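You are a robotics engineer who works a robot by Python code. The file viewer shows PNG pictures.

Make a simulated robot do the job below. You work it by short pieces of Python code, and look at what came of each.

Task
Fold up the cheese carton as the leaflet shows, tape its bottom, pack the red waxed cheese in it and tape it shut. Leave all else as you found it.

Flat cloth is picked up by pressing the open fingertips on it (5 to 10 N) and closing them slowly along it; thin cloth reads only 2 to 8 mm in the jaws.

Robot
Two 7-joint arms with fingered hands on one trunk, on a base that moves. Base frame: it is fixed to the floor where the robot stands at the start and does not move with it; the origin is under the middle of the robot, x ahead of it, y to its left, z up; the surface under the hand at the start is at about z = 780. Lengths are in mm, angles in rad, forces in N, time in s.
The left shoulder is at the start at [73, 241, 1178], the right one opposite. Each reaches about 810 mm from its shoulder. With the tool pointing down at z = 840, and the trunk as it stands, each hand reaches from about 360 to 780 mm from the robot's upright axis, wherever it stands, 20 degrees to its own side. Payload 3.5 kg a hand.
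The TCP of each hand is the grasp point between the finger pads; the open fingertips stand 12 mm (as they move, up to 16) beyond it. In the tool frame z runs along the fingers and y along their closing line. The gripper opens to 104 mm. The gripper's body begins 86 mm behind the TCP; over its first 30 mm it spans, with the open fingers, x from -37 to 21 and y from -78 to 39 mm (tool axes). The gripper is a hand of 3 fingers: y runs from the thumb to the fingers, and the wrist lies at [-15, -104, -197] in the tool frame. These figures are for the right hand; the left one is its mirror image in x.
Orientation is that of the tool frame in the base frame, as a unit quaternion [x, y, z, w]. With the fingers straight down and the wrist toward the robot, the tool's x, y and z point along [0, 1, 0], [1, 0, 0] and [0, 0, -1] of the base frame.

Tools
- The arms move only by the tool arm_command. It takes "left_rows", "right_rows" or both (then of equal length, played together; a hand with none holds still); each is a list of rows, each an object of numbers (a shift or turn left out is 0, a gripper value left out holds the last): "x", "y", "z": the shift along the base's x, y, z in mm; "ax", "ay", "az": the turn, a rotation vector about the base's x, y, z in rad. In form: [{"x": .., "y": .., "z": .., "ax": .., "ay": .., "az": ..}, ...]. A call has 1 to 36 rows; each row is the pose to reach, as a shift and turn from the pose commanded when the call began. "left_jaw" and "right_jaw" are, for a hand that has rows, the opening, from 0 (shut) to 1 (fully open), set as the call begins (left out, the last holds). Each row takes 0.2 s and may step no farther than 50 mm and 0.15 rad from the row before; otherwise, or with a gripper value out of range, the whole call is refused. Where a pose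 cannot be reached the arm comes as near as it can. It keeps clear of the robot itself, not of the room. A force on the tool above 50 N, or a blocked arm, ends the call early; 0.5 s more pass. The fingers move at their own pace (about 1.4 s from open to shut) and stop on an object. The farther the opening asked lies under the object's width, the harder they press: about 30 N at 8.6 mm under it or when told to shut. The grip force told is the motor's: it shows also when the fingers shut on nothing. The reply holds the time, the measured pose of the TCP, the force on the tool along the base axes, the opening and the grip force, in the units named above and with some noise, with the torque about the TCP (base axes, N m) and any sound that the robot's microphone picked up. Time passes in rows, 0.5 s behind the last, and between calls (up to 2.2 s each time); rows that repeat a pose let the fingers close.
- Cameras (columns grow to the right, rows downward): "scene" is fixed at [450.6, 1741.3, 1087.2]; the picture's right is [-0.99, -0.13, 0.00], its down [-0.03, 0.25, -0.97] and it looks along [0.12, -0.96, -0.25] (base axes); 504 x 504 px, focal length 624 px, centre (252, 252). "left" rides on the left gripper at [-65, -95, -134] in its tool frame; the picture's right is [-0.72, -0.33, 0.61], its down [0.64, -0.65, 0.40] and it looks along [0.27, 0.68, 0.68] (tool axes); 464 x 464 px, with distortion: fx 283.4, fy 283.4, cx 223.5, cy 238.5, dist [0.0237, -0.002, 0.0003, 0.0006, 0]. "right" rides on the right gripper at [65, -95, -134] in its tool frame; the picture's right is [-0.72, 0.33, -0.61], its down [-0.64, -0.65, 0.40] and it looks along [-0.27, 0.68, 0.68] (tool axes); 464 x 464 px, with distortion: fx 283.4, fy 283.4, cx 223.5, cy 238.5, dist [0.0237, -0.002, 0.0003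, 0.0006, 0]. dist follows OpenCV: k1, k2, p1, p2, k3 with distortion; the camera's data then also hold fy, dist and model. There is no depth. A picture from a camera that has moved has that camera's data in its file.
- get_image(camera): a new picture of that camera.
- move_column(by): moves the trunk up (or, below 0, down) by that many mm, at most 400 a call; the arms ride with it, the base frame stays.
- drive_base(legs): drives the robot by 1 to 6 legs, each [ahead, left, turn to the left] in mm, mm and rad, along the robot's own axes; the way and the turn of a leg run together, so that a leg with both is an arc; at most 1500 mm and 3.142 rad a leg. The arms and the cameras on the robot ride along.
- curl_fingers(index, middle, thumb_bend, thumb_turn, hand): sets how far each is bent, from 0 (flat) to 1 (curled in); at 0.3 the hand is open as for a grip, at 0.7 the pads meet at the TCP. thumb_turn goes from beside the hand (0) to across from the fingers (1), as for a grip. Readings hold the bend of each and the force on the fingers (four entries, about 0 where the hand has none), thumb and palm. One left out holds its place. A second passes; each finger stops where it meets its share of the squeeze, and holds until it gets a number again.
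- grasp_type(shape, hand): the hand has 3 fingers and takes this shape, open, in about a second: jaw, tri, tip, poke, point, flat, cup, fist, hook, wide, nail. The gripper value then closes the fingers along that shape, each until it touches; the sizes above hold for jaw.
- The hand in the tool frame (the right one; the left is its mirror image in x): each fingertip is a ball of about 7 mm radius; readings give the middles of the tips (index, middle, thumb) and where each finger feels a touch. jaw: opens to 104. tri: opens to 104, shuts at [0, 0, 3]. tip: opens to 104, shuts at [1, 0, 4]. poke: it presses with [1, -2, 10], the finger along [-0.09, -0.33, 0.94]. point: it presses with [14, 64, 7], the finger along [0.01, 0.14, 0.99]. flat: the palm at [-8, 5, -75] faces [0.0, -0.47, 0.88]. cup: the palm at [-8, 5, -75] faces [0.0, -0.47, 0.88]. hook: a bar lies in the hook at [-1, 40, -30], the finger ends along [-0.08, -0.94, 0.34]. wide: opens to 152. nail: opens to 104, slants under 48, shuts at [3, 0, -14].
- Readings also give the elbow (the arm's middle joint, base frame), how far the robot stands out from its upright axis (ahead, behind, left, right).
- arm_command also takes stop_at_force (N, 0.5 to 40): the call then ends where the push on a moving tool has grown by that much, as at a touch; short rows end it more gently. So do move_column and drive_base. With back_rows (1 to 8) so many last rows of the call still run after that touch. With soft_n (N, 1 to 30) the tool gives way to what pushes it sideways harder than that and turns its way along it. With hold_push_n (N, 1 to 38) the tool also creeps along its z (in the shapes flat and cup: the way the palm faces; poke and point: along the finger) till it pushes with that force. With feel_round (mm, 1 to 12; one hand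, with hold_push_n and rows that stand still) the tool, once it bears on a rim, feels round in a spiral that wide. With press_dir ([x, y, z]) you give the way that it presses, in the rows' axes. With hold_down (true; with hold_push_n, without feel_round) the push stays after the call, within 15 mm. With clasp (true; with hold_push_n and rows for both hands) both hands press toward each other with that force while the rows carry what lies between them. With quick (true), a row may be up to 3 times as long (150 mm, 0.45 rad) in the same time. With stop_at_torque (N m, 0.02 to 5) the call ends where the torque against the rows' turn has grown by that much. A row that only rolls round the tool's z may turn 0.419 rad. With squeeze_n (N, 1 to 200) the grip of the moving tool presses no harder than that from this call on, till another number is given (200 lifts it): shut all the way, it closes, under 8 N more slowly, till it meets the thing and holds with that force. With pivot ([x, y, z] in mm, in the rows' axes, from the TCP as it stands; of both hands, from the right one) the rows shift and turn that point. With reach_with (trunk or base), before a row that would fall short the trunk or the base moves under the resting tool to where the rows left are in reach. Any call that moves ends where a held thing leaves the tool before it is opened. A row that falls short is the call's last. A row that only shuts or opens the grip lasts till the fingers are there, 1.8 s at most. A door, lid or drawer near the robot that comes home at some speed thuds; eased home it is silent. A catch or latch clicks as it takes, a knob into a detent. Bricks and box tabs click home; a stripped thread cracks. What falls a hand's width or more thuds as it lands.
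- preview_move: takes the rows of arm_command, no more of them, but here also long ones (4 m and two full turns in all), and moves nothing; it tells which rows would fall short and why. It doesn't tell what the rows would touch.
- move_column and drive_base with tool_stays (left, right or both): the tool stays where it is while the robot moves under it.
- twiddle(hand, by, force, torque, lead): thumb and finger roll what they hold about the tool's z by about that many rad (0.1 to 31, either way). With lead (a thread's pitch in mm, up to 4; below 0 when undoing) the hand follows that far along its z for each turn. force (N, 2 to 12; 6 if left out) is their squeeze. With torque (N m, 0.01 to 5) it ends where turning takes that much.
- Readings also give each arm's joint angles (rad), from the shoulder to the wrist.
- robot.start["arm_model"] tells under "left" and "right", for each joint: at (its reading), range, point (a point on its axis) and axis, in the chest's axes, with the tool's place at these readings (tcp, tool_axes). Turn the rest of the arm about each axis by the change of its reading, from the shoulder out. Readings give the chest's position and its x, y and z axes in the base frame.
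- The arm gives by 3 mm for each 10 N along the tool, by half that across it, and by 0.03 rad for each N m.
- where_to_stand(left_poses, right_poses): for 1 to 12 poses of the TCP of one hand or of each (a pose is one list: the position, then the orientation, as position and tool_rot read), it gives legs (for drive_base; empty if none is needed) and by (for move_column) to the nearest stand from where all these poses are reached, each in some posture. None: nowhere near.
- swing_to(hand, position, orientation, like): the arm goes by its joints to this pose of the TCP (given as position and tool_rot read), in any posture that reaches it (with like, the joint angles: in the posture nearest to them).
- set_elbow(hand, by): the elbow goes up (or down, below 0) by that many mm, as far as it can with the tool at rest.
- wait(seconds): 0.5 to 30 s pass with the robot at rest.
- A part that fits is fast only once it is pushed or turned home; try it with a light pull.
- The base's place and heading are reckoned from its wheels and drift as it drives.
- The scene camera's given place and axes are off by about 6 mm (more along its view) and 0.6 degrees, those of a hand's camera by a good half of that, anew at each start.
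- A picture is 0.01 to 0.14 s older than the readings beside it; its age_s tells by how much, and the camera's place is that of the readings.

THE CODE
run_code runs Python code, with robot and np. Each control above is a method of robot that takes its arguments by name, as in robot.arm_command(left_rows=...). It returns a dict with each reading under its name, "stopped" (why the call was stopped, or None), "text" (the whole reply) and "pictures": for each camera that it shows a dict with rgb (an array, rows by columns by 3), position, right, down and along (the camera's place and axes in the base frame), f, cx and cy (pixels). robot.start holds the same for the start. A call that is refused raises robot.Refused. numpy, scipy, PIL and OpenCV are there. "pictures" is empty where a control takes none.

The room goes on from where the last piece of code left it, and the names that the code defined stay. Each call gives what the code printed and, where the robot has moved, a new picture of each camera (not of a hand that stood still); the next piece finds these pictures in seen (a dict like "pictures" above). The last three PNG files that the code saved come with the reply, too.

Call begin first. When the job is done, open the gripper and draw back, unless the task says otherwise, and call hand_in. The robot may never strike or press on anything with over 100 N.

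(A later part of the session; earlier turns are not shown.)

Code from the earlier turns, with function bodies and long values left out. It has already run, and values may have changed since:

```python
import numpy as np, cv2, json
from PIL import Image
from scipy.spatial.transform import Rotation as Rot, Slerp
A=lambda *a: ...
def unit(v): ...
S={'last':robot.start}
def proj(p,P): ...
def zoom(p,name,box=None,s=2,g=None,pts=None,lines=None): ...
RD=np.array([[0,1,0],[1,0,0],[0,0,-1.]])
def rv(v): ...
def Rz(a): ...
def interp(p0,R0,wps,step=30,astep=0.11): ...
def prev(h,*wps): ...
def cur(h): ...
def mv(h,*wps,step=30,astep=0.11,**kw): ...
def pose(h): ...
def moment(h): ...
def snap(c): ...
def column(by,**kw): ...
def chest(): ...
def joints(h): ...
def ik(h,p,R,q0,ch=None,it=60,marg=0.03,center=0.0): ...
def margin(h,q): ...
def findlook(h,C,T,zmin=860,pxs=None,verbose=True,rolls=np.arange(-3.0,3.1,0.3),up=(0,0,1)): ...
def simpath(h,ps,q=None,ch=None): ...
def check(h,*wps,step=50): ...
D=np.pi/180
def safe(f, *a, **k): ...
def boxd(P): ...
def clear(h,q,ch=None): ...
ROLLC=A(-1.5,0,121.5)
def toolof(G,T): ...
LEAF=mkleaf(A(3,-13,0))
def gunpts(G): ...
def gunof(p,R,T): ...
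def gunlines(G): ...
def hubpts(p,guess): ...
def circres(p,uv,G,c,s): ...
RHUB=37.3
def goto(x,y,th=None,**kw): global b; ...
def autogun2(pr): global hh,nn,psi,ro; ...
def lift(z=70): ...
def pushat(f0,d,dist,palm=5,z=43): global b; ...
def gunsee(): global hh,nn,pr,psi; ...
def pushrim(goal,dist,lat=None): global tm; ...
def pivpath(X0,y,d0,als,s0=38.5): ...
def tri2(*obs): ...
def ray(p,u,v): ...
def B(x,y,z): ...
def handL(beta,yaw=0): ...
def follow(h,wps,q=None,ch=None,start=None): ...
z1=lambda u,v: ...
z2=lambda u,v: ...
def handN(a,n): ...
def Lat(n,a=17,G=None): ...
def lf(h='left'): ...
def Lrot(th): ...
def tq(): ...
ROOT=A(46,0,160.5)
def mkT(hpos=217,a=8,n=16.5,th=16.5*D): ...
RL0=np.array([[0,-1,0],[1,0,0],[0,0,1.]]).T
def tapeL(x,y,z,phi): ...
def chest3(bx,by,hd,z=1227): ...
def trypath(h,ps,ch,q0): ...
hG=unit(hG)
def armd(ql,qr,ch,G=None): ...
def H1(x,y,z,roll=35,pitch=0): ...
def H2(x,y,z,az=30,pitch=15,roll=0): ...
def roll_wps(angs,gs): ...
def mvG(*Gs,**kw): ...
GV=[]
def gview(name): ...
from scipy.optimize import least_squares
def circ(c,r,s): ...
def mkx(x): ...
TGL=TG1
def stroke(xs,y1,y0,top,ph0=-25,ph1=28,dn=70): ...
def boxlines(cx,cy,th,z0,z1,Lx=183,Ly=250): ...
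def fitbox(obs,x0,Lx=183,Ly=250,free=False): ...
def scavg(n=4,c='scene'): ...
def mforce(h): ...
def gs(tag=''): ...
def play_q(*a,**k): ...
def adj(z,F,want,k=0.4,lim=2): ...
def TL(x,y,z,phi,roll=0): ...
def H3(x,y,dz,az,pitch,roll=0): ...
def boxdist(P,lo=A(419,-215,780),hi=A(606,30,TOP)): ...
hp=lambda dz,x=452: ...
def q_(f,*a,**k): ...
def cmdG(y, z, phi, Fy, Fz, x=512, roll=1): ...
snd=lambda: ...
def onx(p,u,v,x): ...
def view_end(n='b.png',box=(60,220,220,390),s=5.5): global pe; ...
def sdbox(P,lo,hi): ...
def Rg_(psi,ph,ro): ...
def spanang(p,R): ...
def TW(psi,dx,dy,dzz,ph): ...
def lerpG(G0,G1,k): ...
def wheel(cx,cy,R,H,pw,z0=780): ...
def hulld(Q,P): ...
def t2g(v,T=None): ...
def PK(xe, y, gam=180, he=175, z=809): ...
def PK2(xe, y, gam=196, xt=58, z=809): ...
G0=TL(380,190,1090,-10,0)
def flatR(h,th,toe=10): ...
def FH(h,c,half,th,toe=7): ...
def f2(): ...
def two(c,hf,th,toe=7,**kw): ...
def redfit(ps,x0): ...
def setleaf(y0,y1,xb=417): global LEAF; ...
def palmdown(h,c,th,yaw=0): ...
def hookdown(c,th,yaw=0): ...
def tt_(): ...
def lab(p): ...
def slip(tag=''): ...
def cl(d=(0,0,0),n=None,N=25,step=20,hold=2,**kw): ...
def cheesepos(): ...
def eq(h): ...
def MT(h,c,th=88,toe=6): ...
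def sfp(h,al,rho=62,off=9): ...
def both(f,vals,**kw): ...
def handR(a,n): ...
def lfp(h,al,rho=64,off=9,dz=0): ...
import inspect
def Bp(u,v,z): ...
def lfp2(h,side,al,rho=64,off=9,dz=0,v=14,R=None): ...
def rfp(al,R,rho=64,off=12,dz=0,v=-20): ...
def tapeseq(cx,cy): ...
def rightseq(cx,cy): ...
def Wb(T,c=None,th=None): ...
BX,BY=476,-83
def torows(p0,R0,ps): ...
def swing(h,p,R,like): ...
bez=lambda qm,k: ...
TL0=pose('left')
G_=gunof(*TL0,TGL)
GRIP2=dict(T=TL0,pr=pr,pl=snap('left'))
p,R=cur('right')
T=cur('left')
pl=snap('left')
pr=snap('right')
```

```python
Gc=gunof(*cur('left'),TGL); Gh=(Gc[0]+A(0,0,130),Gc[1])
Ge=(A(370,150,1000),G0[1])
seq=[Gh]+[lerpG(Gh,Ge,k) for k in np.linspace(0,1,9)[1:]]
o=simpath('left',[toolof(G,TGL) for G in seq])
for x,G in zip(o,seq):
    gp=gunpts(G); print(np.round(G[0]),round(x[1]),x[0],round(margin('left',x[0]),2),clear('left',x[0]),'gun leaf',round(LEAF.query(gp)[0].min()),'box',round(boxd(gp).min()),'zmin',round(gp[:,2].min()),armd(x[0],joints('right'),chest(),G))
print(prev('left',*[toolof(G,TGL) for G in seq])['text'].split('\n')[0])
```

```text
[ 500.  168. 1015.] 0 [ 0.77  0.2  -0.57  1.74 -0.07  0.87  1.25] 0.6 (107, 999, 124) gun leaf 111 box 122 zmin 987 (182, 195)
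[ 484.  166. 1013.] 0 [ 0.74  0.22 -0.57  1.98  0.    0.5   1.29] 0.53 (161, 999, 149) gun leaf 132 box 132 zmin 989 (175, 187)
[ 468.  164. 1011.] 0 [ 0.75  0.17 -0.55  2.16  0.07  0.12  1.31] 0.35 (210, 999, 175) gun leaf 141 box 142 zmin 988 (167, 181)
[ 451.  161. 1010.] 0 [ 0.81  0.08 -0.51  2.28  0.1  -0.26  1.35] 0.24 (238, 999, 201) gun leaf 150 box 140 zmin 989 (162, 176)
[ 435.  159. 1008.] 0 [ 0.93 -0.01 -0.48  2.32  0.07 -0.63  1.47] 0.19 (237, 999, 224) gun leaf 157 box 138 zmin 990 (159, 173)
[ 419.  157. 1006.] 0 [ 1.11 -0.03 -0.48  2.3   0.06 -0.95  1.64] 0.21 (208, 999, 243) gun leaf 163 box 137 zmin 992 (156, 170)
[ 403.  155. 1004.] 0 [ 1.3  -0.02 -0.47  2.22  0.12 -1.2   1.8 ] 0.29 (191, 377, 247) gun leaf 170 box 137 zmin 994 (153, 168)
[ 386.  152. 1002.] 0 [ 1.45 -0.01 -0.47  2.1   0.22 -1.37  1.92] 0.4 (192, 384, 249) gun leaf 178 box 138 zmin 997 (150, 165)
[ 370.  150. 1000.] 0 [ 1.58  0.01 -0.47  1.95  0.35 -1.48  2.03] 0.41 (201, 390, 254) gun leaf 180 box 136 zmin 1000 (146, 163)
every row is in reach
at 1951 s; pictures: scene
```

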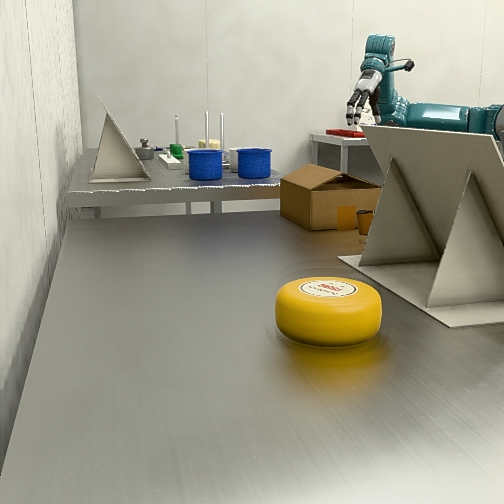

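```python
r=q_(safe,mv,'left',toolof(Gh,TGL),step=12)
print(np.round(mforce('left'),1),S['last']['left_finger forces'])
r=safe(mv,'left',*[toolof(G,TGL) for G in seq[1:]],step=14,astep=0.06,hold=3)
print(joints('left'),S['last']['left_fingertips'])
pl=snap('left'); pr=snap('right'); ps=scavg(3); Gc=gunof(*pose('left'),TGL)
zoom(pr,'r.png',None,2,lines=gunlines(Gc)); zoom(pl,'l.png',None,2,lines=gunlines(Gc))
```

```text
[-0.5  0.2 -3.2] [18.5, 18.4, 0.1, 0.1, 25.5, 14.3]
left p [ 394.21   51.86 1219.2 ] F [ 0.06 -0.35 -3.94] M [-0.47 -0.22 -0.01] w 2.8 gf 30.0 ff [17.4, 18.1, 0.1, 0.1, 24.9, 9.6] touch [array([ 371.21,   95.27, 1228.36]), array([ 362.5 ,  101.12, 1212.17]), array([ 361.95,  112.51, 1242.28])]
   stops so far : 3, the hardest at 52 N
[ 1.66  0.13 -0.58  1.95  0.42 -1.42  2.16] [[-5.8, -5.5, -44.8], [10.6, -10.0, -54.1], [-50.4, 48.7, -41.7]]
at 1960 s; pictures: scene, left, r.png, l.png
```

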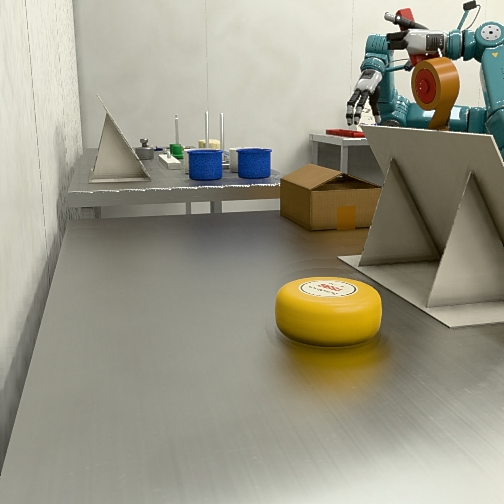

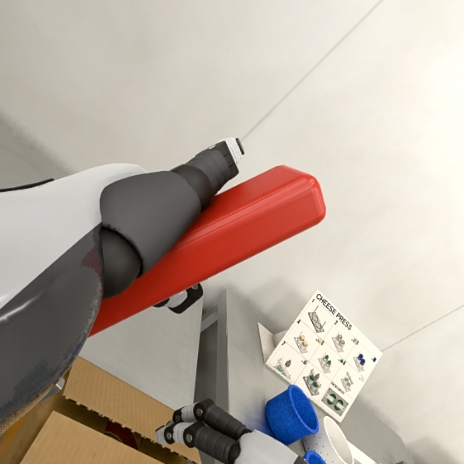

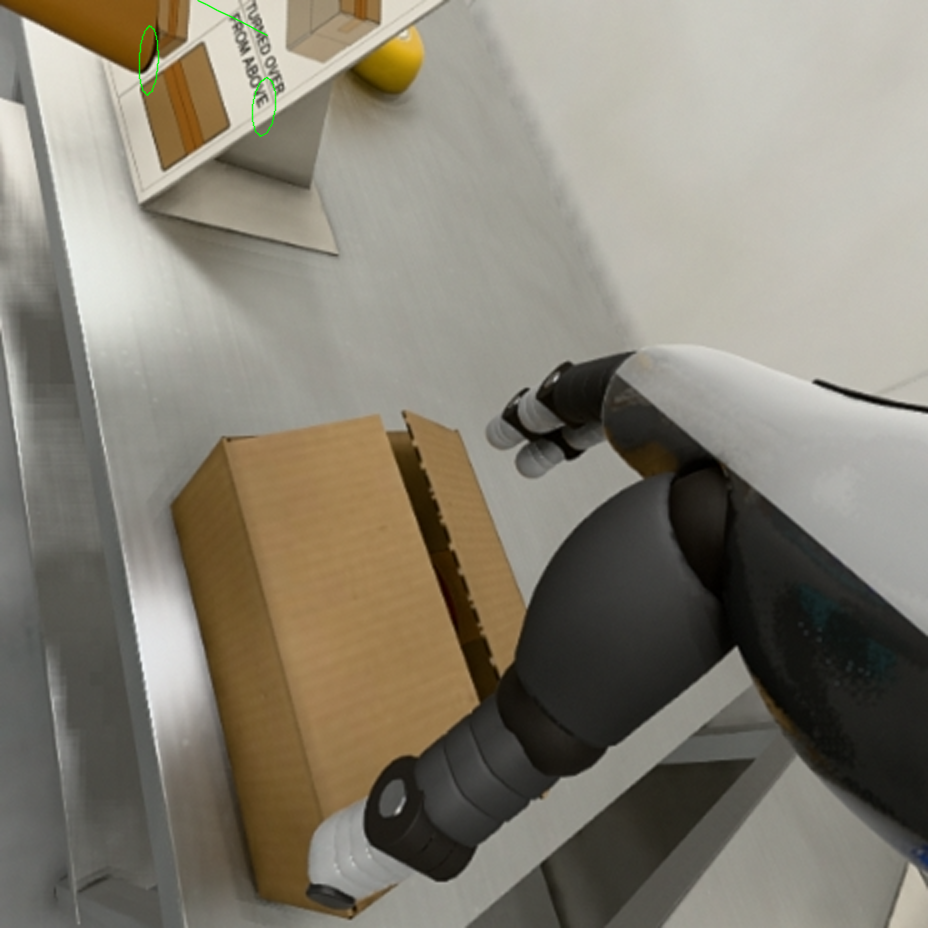

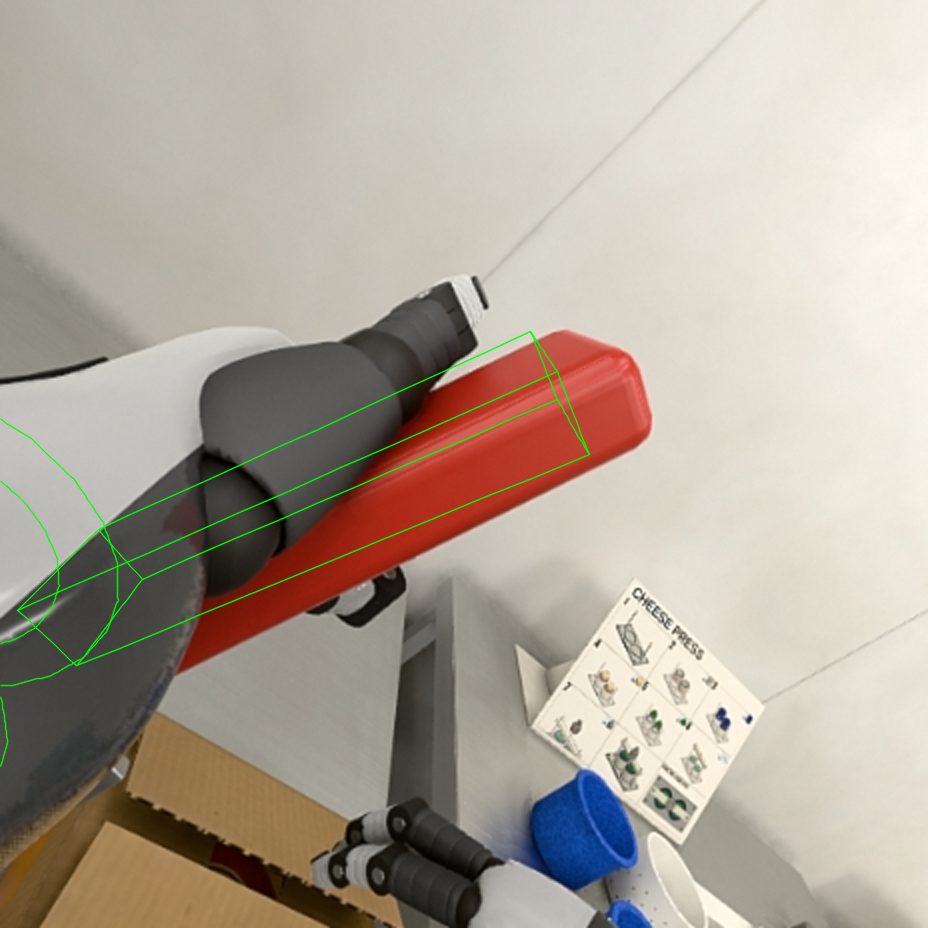

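```python
import types
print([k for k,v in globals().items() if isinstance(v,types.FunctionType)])
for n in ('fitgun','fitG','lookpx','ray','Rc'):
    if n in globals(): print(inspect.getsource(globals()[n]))
column(1135-chest()[0][2],tool_stays='both')
```

```text
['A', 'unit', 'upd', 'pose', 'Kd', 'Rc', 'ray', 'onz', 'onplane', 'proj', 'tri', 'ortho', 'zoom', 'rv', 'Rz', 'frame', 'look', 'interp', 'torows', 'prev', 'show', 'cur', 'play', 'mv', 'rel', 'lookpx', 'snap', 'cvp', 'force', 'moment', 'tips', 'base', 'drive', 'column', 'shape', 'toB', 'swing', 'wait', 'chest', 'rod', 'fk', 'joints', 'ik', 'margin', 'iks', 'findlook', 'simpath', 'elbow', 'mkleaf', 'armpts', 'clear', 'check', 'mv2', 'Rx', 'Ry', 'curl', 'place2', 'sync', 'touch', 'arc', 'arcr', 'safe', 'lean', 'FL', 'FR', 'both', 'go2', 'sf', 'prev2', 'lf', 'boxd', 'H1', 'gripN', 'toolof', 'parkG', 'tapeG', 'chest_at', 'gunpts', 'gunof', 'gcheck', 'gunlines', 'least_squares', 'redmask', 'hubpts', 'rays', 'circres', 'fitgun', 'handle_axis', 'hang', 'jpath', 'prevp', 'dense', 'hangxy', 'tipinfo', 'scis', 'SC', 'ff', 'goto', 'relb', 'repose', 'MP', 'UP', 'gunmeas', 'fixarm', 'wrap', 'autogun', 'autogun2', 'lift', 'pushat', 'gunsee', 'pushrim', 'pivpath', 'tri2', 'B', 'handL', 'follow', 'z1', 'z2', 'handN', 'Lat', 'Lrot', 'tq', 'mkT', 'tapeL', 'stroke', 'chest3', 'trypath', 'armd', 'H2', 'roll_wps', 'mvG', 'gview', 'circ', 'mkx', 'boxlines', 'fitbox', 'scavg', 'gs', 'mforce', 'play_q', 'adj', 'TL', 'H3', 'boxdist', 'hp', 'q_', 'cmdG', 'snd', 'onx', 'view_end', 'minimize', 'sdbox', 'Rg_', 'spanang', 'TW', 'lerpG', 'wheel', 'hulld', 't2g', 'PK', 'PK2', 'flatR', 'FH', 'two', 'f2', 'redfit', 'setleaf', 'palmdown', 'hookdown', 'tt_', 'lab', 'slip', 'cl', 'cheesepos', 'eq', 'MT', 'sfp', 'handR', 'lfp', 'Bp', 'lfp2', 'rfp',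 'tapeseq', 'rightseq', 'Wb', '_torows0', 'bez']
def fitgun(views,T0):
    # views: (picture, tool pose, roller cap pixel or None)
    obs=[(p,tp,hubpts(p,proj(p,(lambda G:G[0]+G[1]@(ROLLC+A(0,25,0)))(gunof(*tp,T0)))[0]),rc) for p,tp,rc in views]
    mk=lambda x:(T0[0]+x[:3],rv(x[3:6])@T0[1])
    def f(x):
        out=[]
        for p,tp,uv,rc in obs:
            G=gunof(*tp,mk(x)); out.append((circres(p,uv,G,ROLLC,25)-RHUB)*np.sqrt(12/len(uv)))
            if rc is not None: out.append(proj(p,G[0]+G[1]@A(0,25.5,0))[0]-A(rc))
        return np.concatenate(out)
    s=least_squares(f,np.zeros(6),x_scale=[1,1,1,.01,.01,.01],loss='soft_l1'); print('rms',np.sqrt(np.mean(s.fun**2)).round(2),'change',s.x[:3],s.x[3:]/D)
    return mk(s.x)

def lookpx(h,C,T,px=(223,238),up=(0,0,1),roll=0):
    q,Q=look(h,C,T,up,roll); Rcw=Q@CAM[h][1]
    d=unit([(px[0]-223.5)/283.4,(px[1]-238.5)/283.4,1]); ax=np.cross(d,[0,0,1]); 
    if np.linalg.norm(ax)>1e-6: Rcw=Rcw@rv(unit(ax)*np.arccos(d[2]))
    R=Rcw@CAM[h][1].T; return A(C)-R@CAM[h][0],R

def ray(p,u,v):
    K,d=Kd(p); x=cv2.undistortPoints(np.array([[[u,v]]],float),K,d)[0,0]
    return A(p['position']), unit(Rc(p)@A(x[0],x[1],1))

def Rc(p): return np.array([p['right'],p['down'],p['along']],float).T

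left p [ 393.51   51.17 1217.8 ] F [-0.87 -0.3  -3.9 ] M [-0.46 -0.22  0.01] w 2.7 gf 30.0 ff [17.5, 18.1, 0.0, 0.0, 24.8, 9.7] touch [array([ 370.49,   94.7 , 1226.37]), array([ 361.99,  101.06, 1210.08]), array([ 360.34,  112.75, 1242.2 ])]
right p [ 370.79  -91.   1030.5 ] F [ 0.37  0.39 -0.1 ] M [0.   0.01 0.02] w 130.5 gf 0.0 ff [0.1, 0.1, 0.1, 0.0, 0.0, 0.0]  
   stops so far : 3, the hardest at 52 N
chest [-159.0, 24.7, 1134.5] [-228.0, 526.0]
at 1962 s; pictures: scene
```

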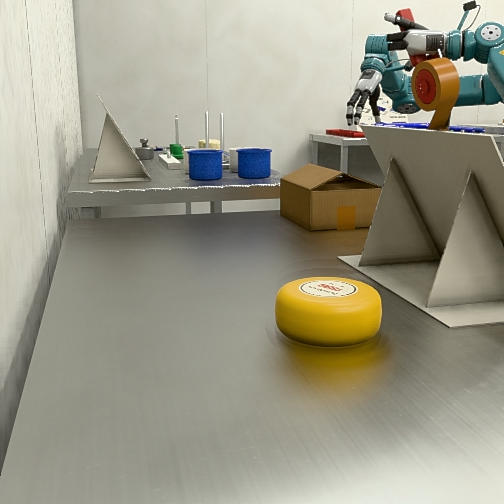

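```python
print(RHUB)
q_(mv,'right',(A(300,-170,1080),Rz(20*D)@RD))
goto(-150,-345,None); goto(-120,-352,15*D)
print(gunof(*pose('left'),TGL)[0],pose('right')[0])
```

```text
37.3
left p [ 450.02 -362.78 1219.2 ] F [ 1.13  0.42 -2.7 ] M [-0.44 -0.26  0.  ] w 2.7 gf 29.8 ff [17.4, 18.2, 0.0, 0.1, 24.8, 9.7] touch [array([ 427.65, -319.31, 1228.55]), array([ 417.57, -312.54, 1211.56]), array([ 418.41, -302.31, 1243.79])]
right p [ 356.56 -584.16 1079.8 ] F [0.18 0.47 0.3 ] M [-0.01 -0.02  0.  ] w 130.5 gf 0.1 ff [0.0, 0.0, 0.0, 0.0, 0.0, 0.0]  
   stops so far : 3, the hardest at 52 N
base [-150.12 -331.94    0.01]
left p [ 467.01 -230.09 1218.6 ] F [-0.1   0.57 -4.5 ] M [-0.4  -0.34 -0.01] w 2.7 gf 30.4 ff [17.4, 18.2, 0.0, 0.0, 24.9, 9.7] touch [array([ 433.98, -194.  , 1227.89]), array([ 424.76, -190.2 , 1210.92]), array([ 420.75, -180.12, 1242.64])]
right p [ 433.73 -468.07 1080.7 ] F [-1.1   0.21  0.1 ] M [-0.07 -0.01  0.02] w 130.5 gf 0.0 ff [0.0, 0.1, 0.1, 0.0, 0.0, 0.0]  
   stops so far : 3, the hardest at 52 N
base [-119.61 -354.15    0.26]
[ 418.71 -140.03  999.39] [ 433.73 -468.07 1080.7 ]
at 1968 s; pictures: scene, right, left
```

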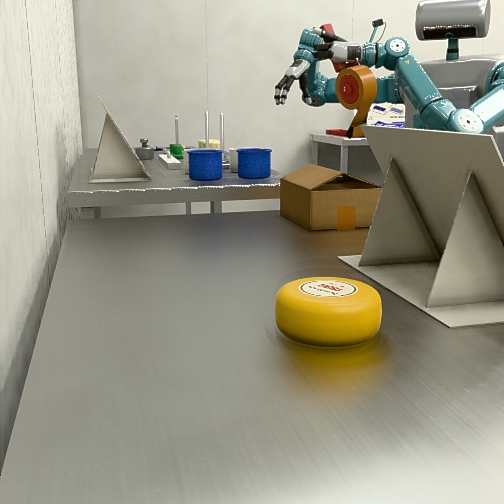

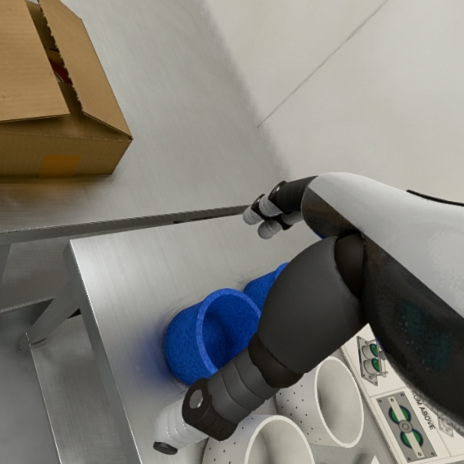

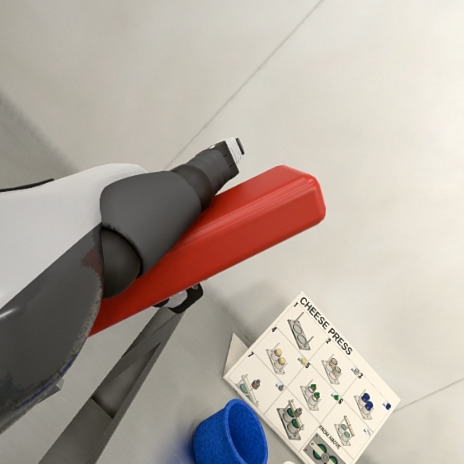

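```python
for p_,T_ in GV:
    G_=gunof(*T_,TGL); print('cam',np.round(p_['position']),np.round(p_['along'],2),'gun',np.round(G_[0]),np.round(Rot.from_matrix(G_[1]@RL0.T).as_euler('xyz',degrees=True)))
Image.fromarray(np.hstack([zoom(p_,None,None,1,lines=gunlines(gunof(*T_,TGL))) for p_,T_ in GV[-4:]])).save('a.png')
ps=scavg(4); Gc=gunof(*pose('left'),TGL)
def scfix(p):
    q=dict(p); q['cx']=p['cx']-1; q['cy']=p['cy']+9.3; return q
zoom(scfix(ps),'s.png',(270,10,420,250),4,g=20,lines=gunlines(Gc)+boxlines(BX,BY,0,780,885,184,242))
```

```text
cam [ -31.  -23. 1019.] [ 0.98  0.12 -0.15] gun [191. 125. 990.] [ 2. -3.  3.]
cam [ -31.  -23. 1019.] [ 0.98  0.12 -0.15] gun [181. 124. 991.] [ 2. -4. 38.]
cam [ -31.  -23. 1019.] [ 0.98  0.12 -0.15] gun [ 166.   90. 1010.] [  2.  -3. -21.]
at 1968 s; pictures: a.png, s.png
```

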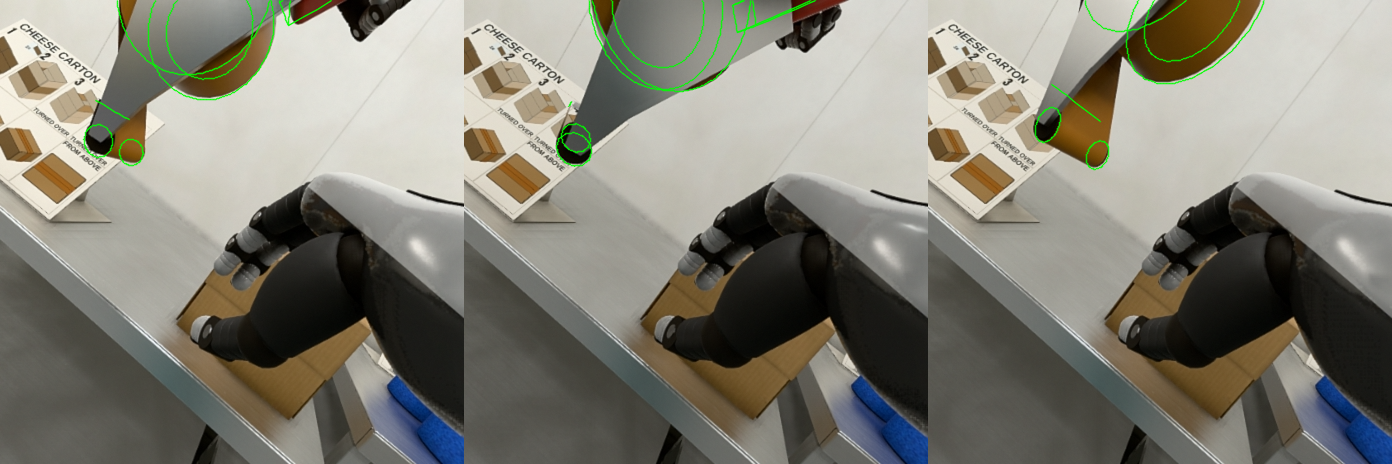

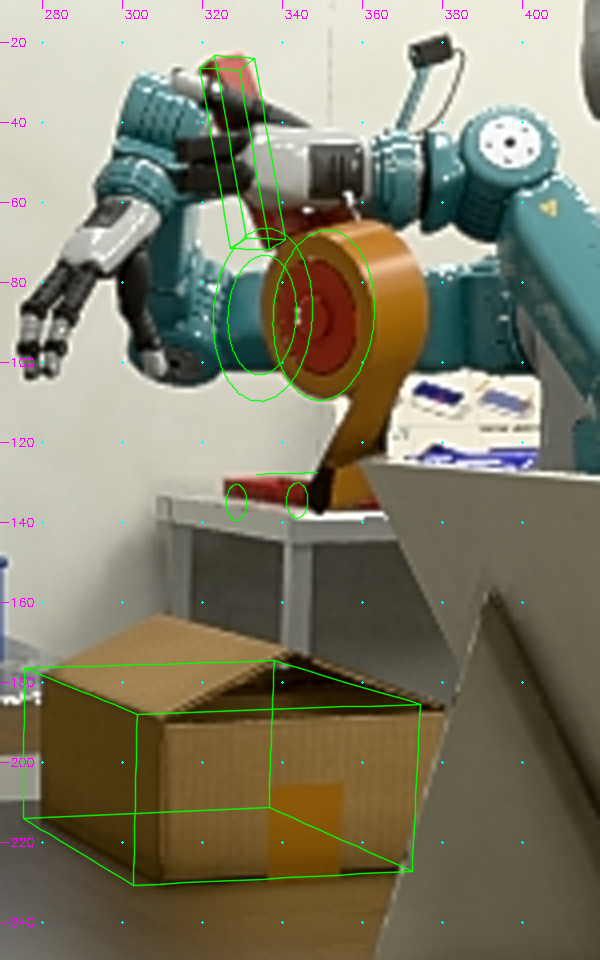

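```python
def GY(x,y,z,psi,ph=-10,ro=0): return A(x,y,z),Rg_(psi,ph,ro)
Gs=[GY(380,-40,1000,-35),GY(370,-40,1000,-55),GY(400,-40,1000,-10)]
o=simpath('left',interp(*cur('left'),[toolof(G,TGL) for G in Gs],60,0.2))
print('left',max(x[1] for x in o),min(margin('left',x[0]) for x in o),np.min([clear('left',x[0]) for x in o],0))
for C in((430,-340,1090),(400,-350,1090),(440,-330,1120),(400,-330,1050)):
    L_=findlook('right',A(*C),A(350,-30,1060),zmin=980,pxs=[(150,130),(130,150),(110,180),(200,100)],verbose=False)
    if L_ is None: print(C,None); continue
    q=ik('right',*L_,joints('right'))[0]
    print(C,L_[0],L_[1][:,2],q,margin('right',q),[armd(ik('left',*toolof(G,TGL),joints('left'))[0],q,chest(),G) for G in Gs])
```

```text
left 0.0001212555748379098 0.4925143864841175 [290 373 197]
(430, -340, 1090) [ 404.22 -197.35  989.05] [-0.75  0.57 -0.33] [ 1.18  0.35 -0.8   1.22  2.02 -1.11  0.16] 0.7527472236634664 [(195, 150), (202, 152), (185, 147)]
(400, -350, 1090) [ 388.22 -205.41  989.2 ] [-0.69  0.64 -0.33] [ 1.09  0.45 -0.79  1.46  1.93 -0.96  0.32] 0.8557188346174647 [(196, 156), (203, 158), (187, 157)]
(440, -330, 1120) [ 411.65 -198.34 1005.68] [-0.76  0.51 -0.4 ] [ 1.29  0.33 -0.82  1.15  1.98 -1.21  0.21] 0.728460954750918 [(185, 143), (193, 151), (173, 138)]
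(400, -330, 1050) [ 477.13 -173.3  1023.49] [ 0.33  0.56 -0.76] [ 1.43  0.45 -1.05  1.46  1.72 -0.71 -0.97] 0.8547158928223275 [(118, 107), (129, 117), (102, 101)]
at 1968 s; pictures: none, as the robot has not moved
```

```python
play_q(Gs[0],step=20,astep=0.07)
L_=findlook('right',A(400,-350,1090),A(350,-30,1060),zmin=980,pxs=[(150,130),(130,150),(110,180),(200,100)],verbose=False)
check('right',L_)
q_(mv,'right',L_)
V2_=[]
for G in Gs:
    play_q(G,step=20,astep=0.07,hold=3); V2_.append((scavg(2,'right'),pose('left'),scavg(3)))
Image.fromarray(np.hstack([zoom(p_,None,(20,0,300,280),2,g=20,lines=gunlines(gunof(*T_,TGL))) for p_,T_,_ in V2_])).save('a.png')
```

```text
right maxerr 0.0 0.0 margin 0.55 clear leaf/table [442 140  56] q [ 1.08  0.44 -0.77  1.46  1.91 -0.98  0.32] elbow [ 275.94 -612.55  968.  ]
    every row is in reach
at 1981 s; pictures: scene, right, left, a.png
```

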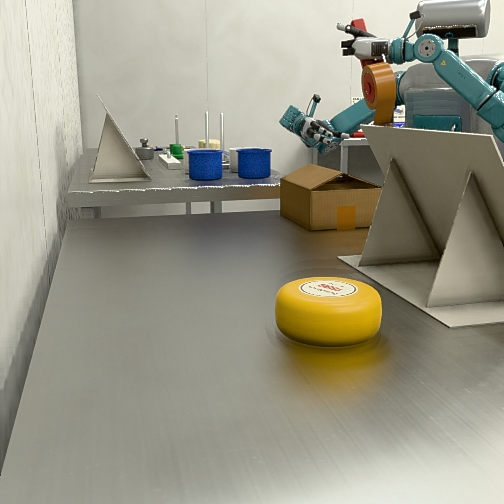

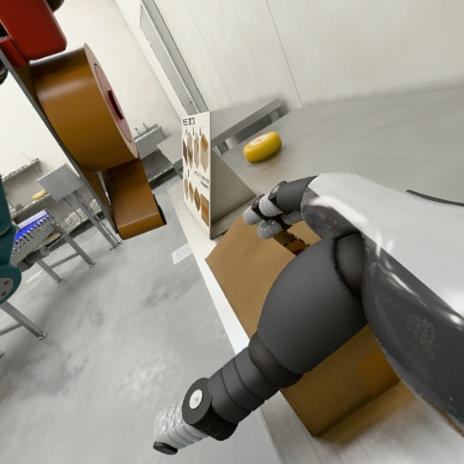

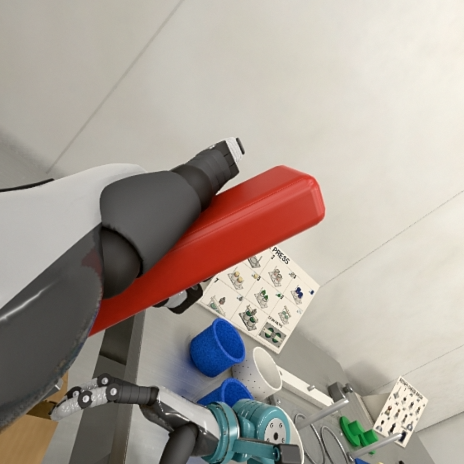

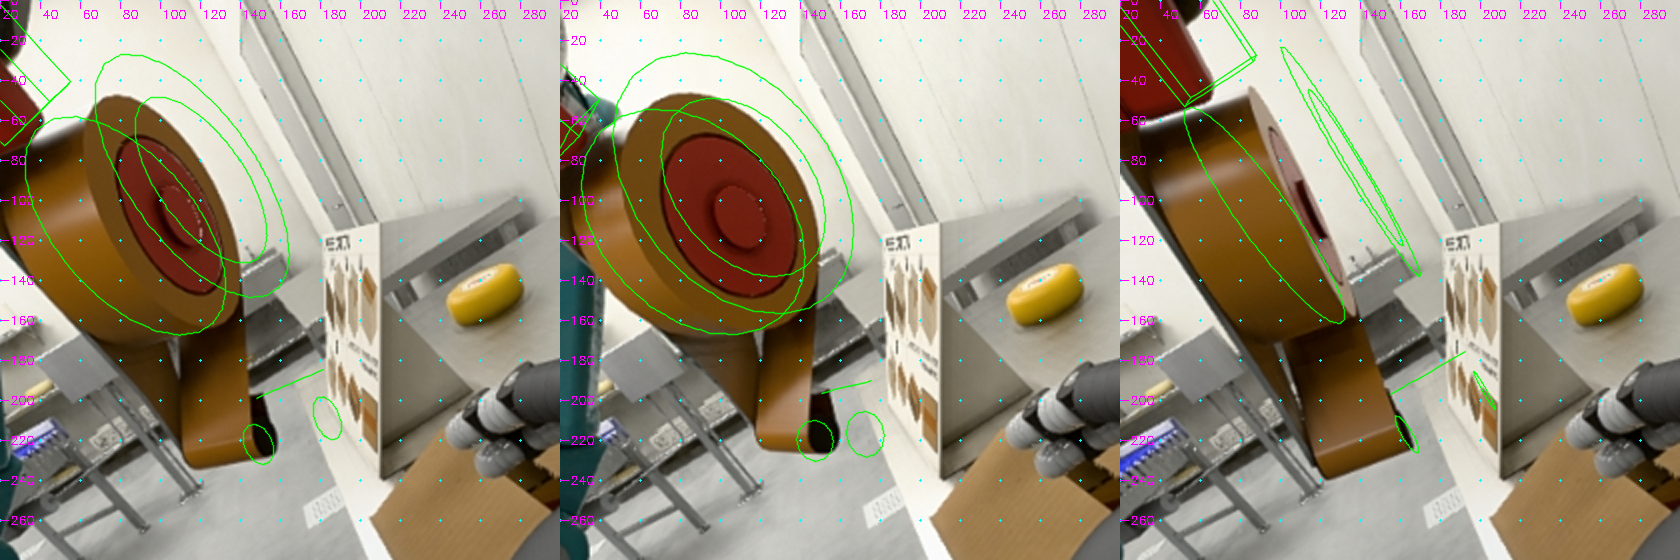

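```python
def gam(p,g=0.6):
    q=dict(p); q['rgb']=(255*(p['rgb']/255.)**g).astype(np.uint8); return q
Image.fromarray(np.hstack([zoom(gam(p_),None,(100,180,180,250),7,g=10) for p_,T_,_ in V2_])).save('a.png')
```

```text
at 1981 s; pictures: a.png
```

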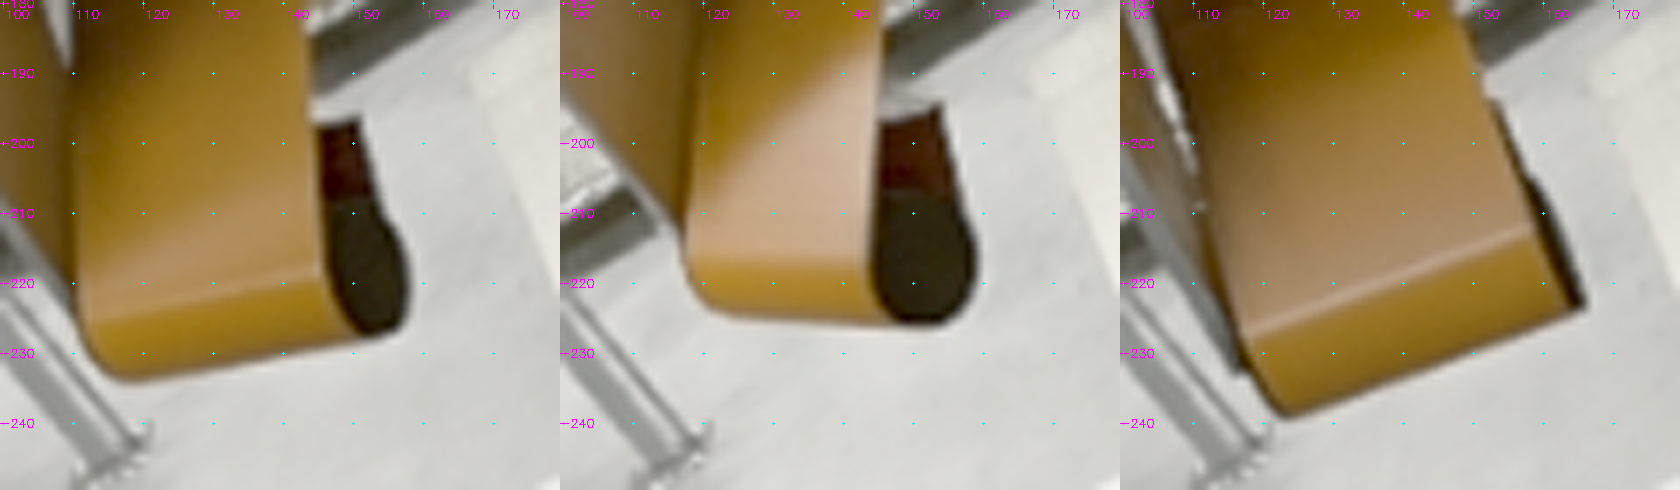

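```python
TGL_old=TGL
caps=[(151.8,217.5),(151.3,216.3),(161.3,214)]
sil=[[(119,234),(150,228)],[(124,224.3),(150,226)],[(123.5,239.2),(164,224)]]
hub=[hubpts(V2_[0][0],(104,107)),hubpts(V2_[1][0],(104,107)),None]
cG=ROOT+hG*54
def mkx2(x,T0):
    Rd=rv(A(x[3:6])); t=cG-Rd@cG+A(x[:3]); return Rd.T@(T0[0]-t),Rd.T@T0[1]
def res(x):
    T=mkx2(x,TGL_old); out=[]
    for (p_,T_,_),c,s_,h in zip(V2_,caps,sil,hub):
        G=gunof(*T_,T)
        out+=list(proj(p_,G[0]+G[1]@A(0,25.5,0))[0]-A(c))
        for uv in s_:
            o_,d_=ray(p_,*uv); n=unit(np.cross(d_,G[1][:,1])); out.append(abs((G[0]-o_)@n)-x[6])
        if h is not None: out+=list((circres(p_,h,G,ROLLC,25)-RHUB)*np.sqrt(10/len(h)))
    return np.array(out+list(x[:3]/6))
s=least_squares(res,np.r_[np.zeros(6),12],x_scale=[1,1,1,.01,.01,.01,1],loss='soft_l1')
print(s.x[:3],s.x[3:6]/D,s.x[6],np.sqrt(np.mean(s.fun**2)))
TGLn=mkx2(s.x,TGL_old); print(TGLn)
Image.fromarray(np.hstack([zoom(gam(p_,0.8),None,(20,0,220,260),2.8,lines=gunlines(gunof(*T_,TGLn))) for p_,T_,_ in V2_])).save('a.png')
Image.fromarray(np.hstack([zoom(scfix(ps_),None,(300,0,440,150),4,lines=gunlines(gunof(*T_,TGLn))) for p_,T_,ps_ in V2_])).save('b.png')
```

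```text
[-2.83 -6.62 -2.57] [-9.86  1.77  8.83] 9.167422498179114 0.5528188906721918
(array([140.92,  19.86, 208.82]), array([[-0.13, -0.27,  0.96],
       [ 0.16,  0.95,  0.29],
       [-0.98,  0.18, -0.08]]))
at 1981 s; pictures: a.png, b.png
```

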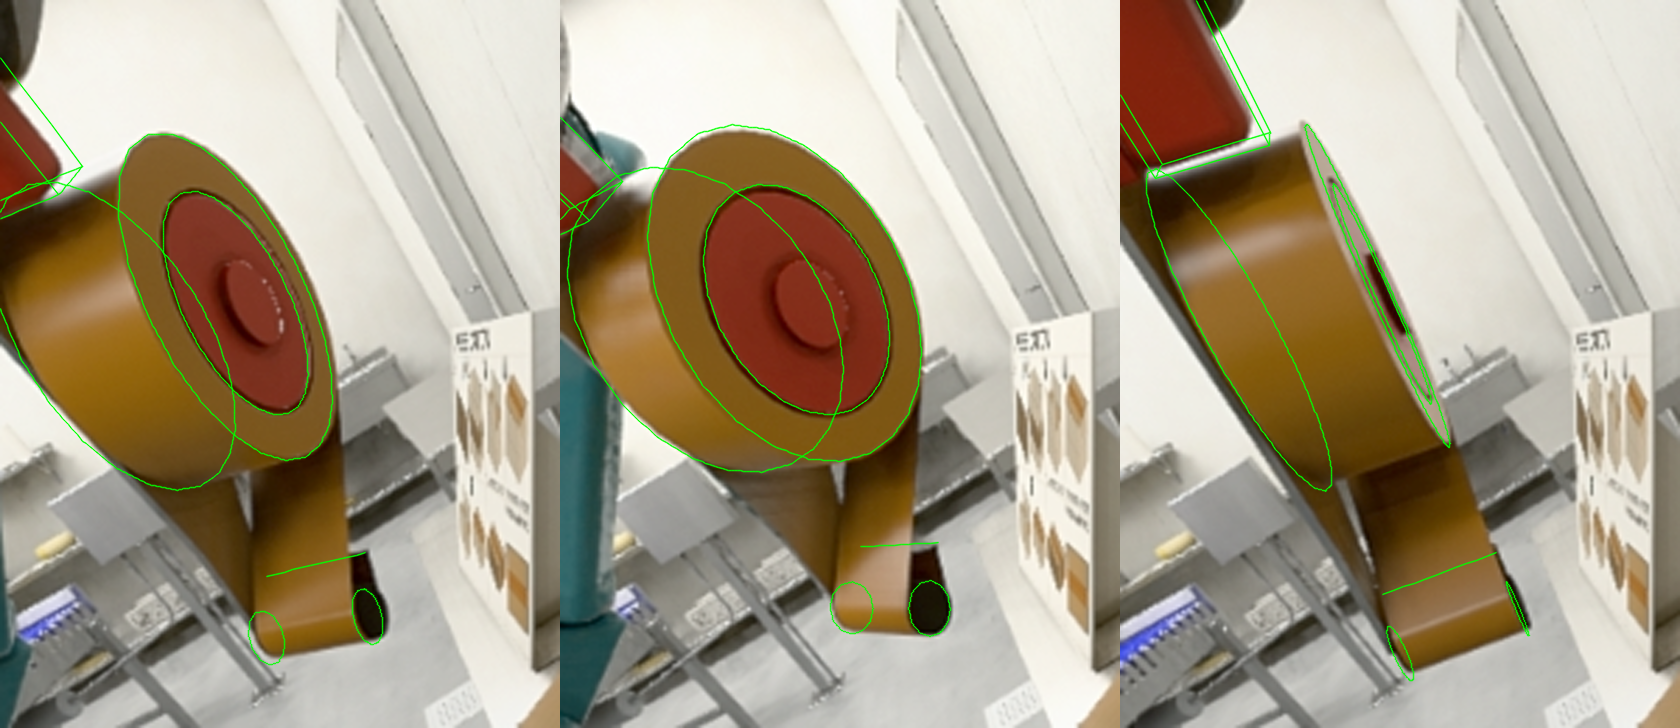

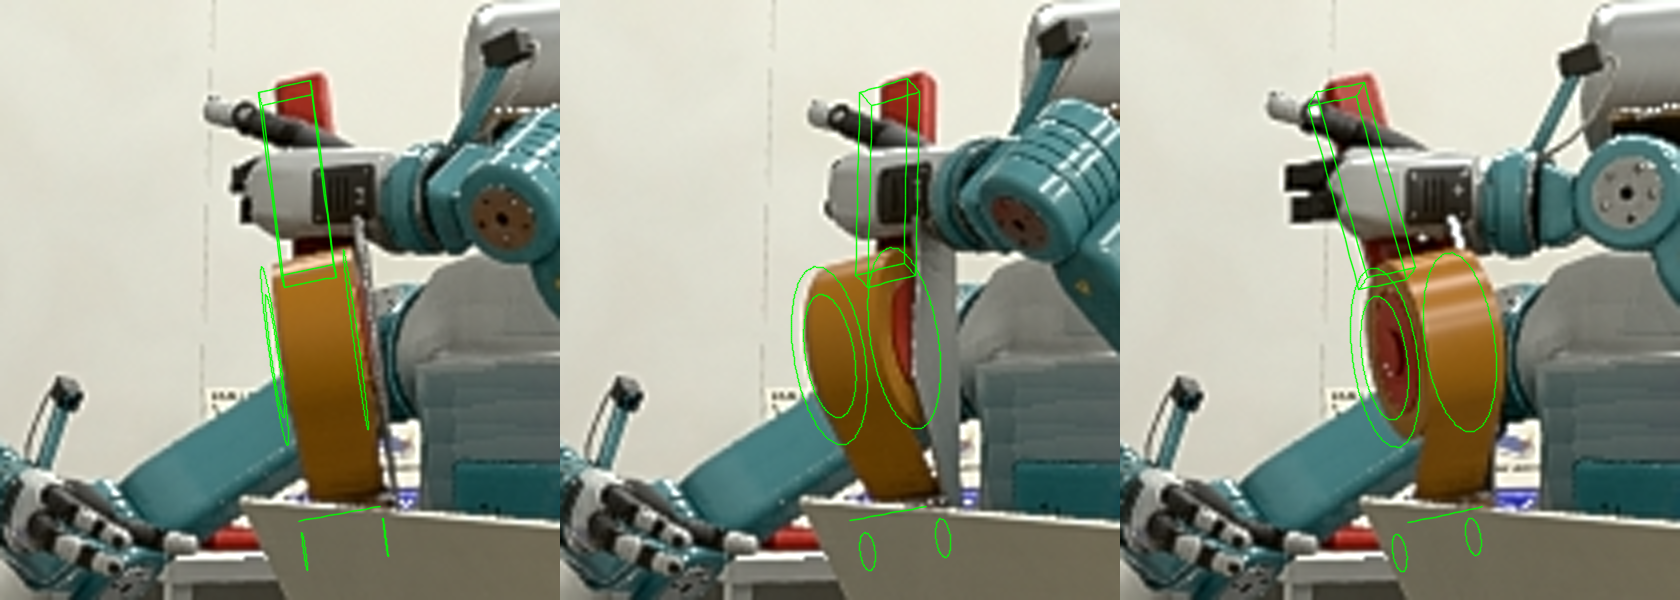

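```python
TGL=TGLn
Gw=TL(440,120,1010,-20,0)
o=simpath('left',interp(*cur('left'),[toolof(Gw,TGL)],60,0.2)); print(max(x[1] for x in o),min(margin('left',x[0]) for x in o),np.min([clear('left',x[0]) for x in o],0),o[-1][0])
play_q(Gw,step=20,astep=0.07)
Lk=(A(470,-270,1040),Rz(35*D)@RD)
check('right',Lk); q_(mv,'right',Lk,hold=2)
pr=scavg(2,'right'); zoom(pr,'r.png',(0,0,320,320),3,g=20,lines=boxlines(BX,BY,0,780,885,184,242))
ps=scavg(4); zoom(scfix(ps),'s.png',(270,10,420,250),4,g=20,lines=gunlines(gunof(*pose('left'),TGL))+boxlines(BX,BY,0,780,885,184,242))
```

```text
8.517397090436584e-05 0.7408273242725567 [225 344 225] [ 1.25  0.54 -0.12  1.2   1.87 -0.95  0.75]
right maxerr 0.0 0.0 margin 0.61 clear leaf/table [450 167  77] q [ 1.83  0.47 -1.3   1.61  1.18 -1.4   0.78] elbow [ 324.09 -600.81 1155.19]
    every row is in reach
at 1986 s; pictures: scene, right, left, r.png, s.png
```

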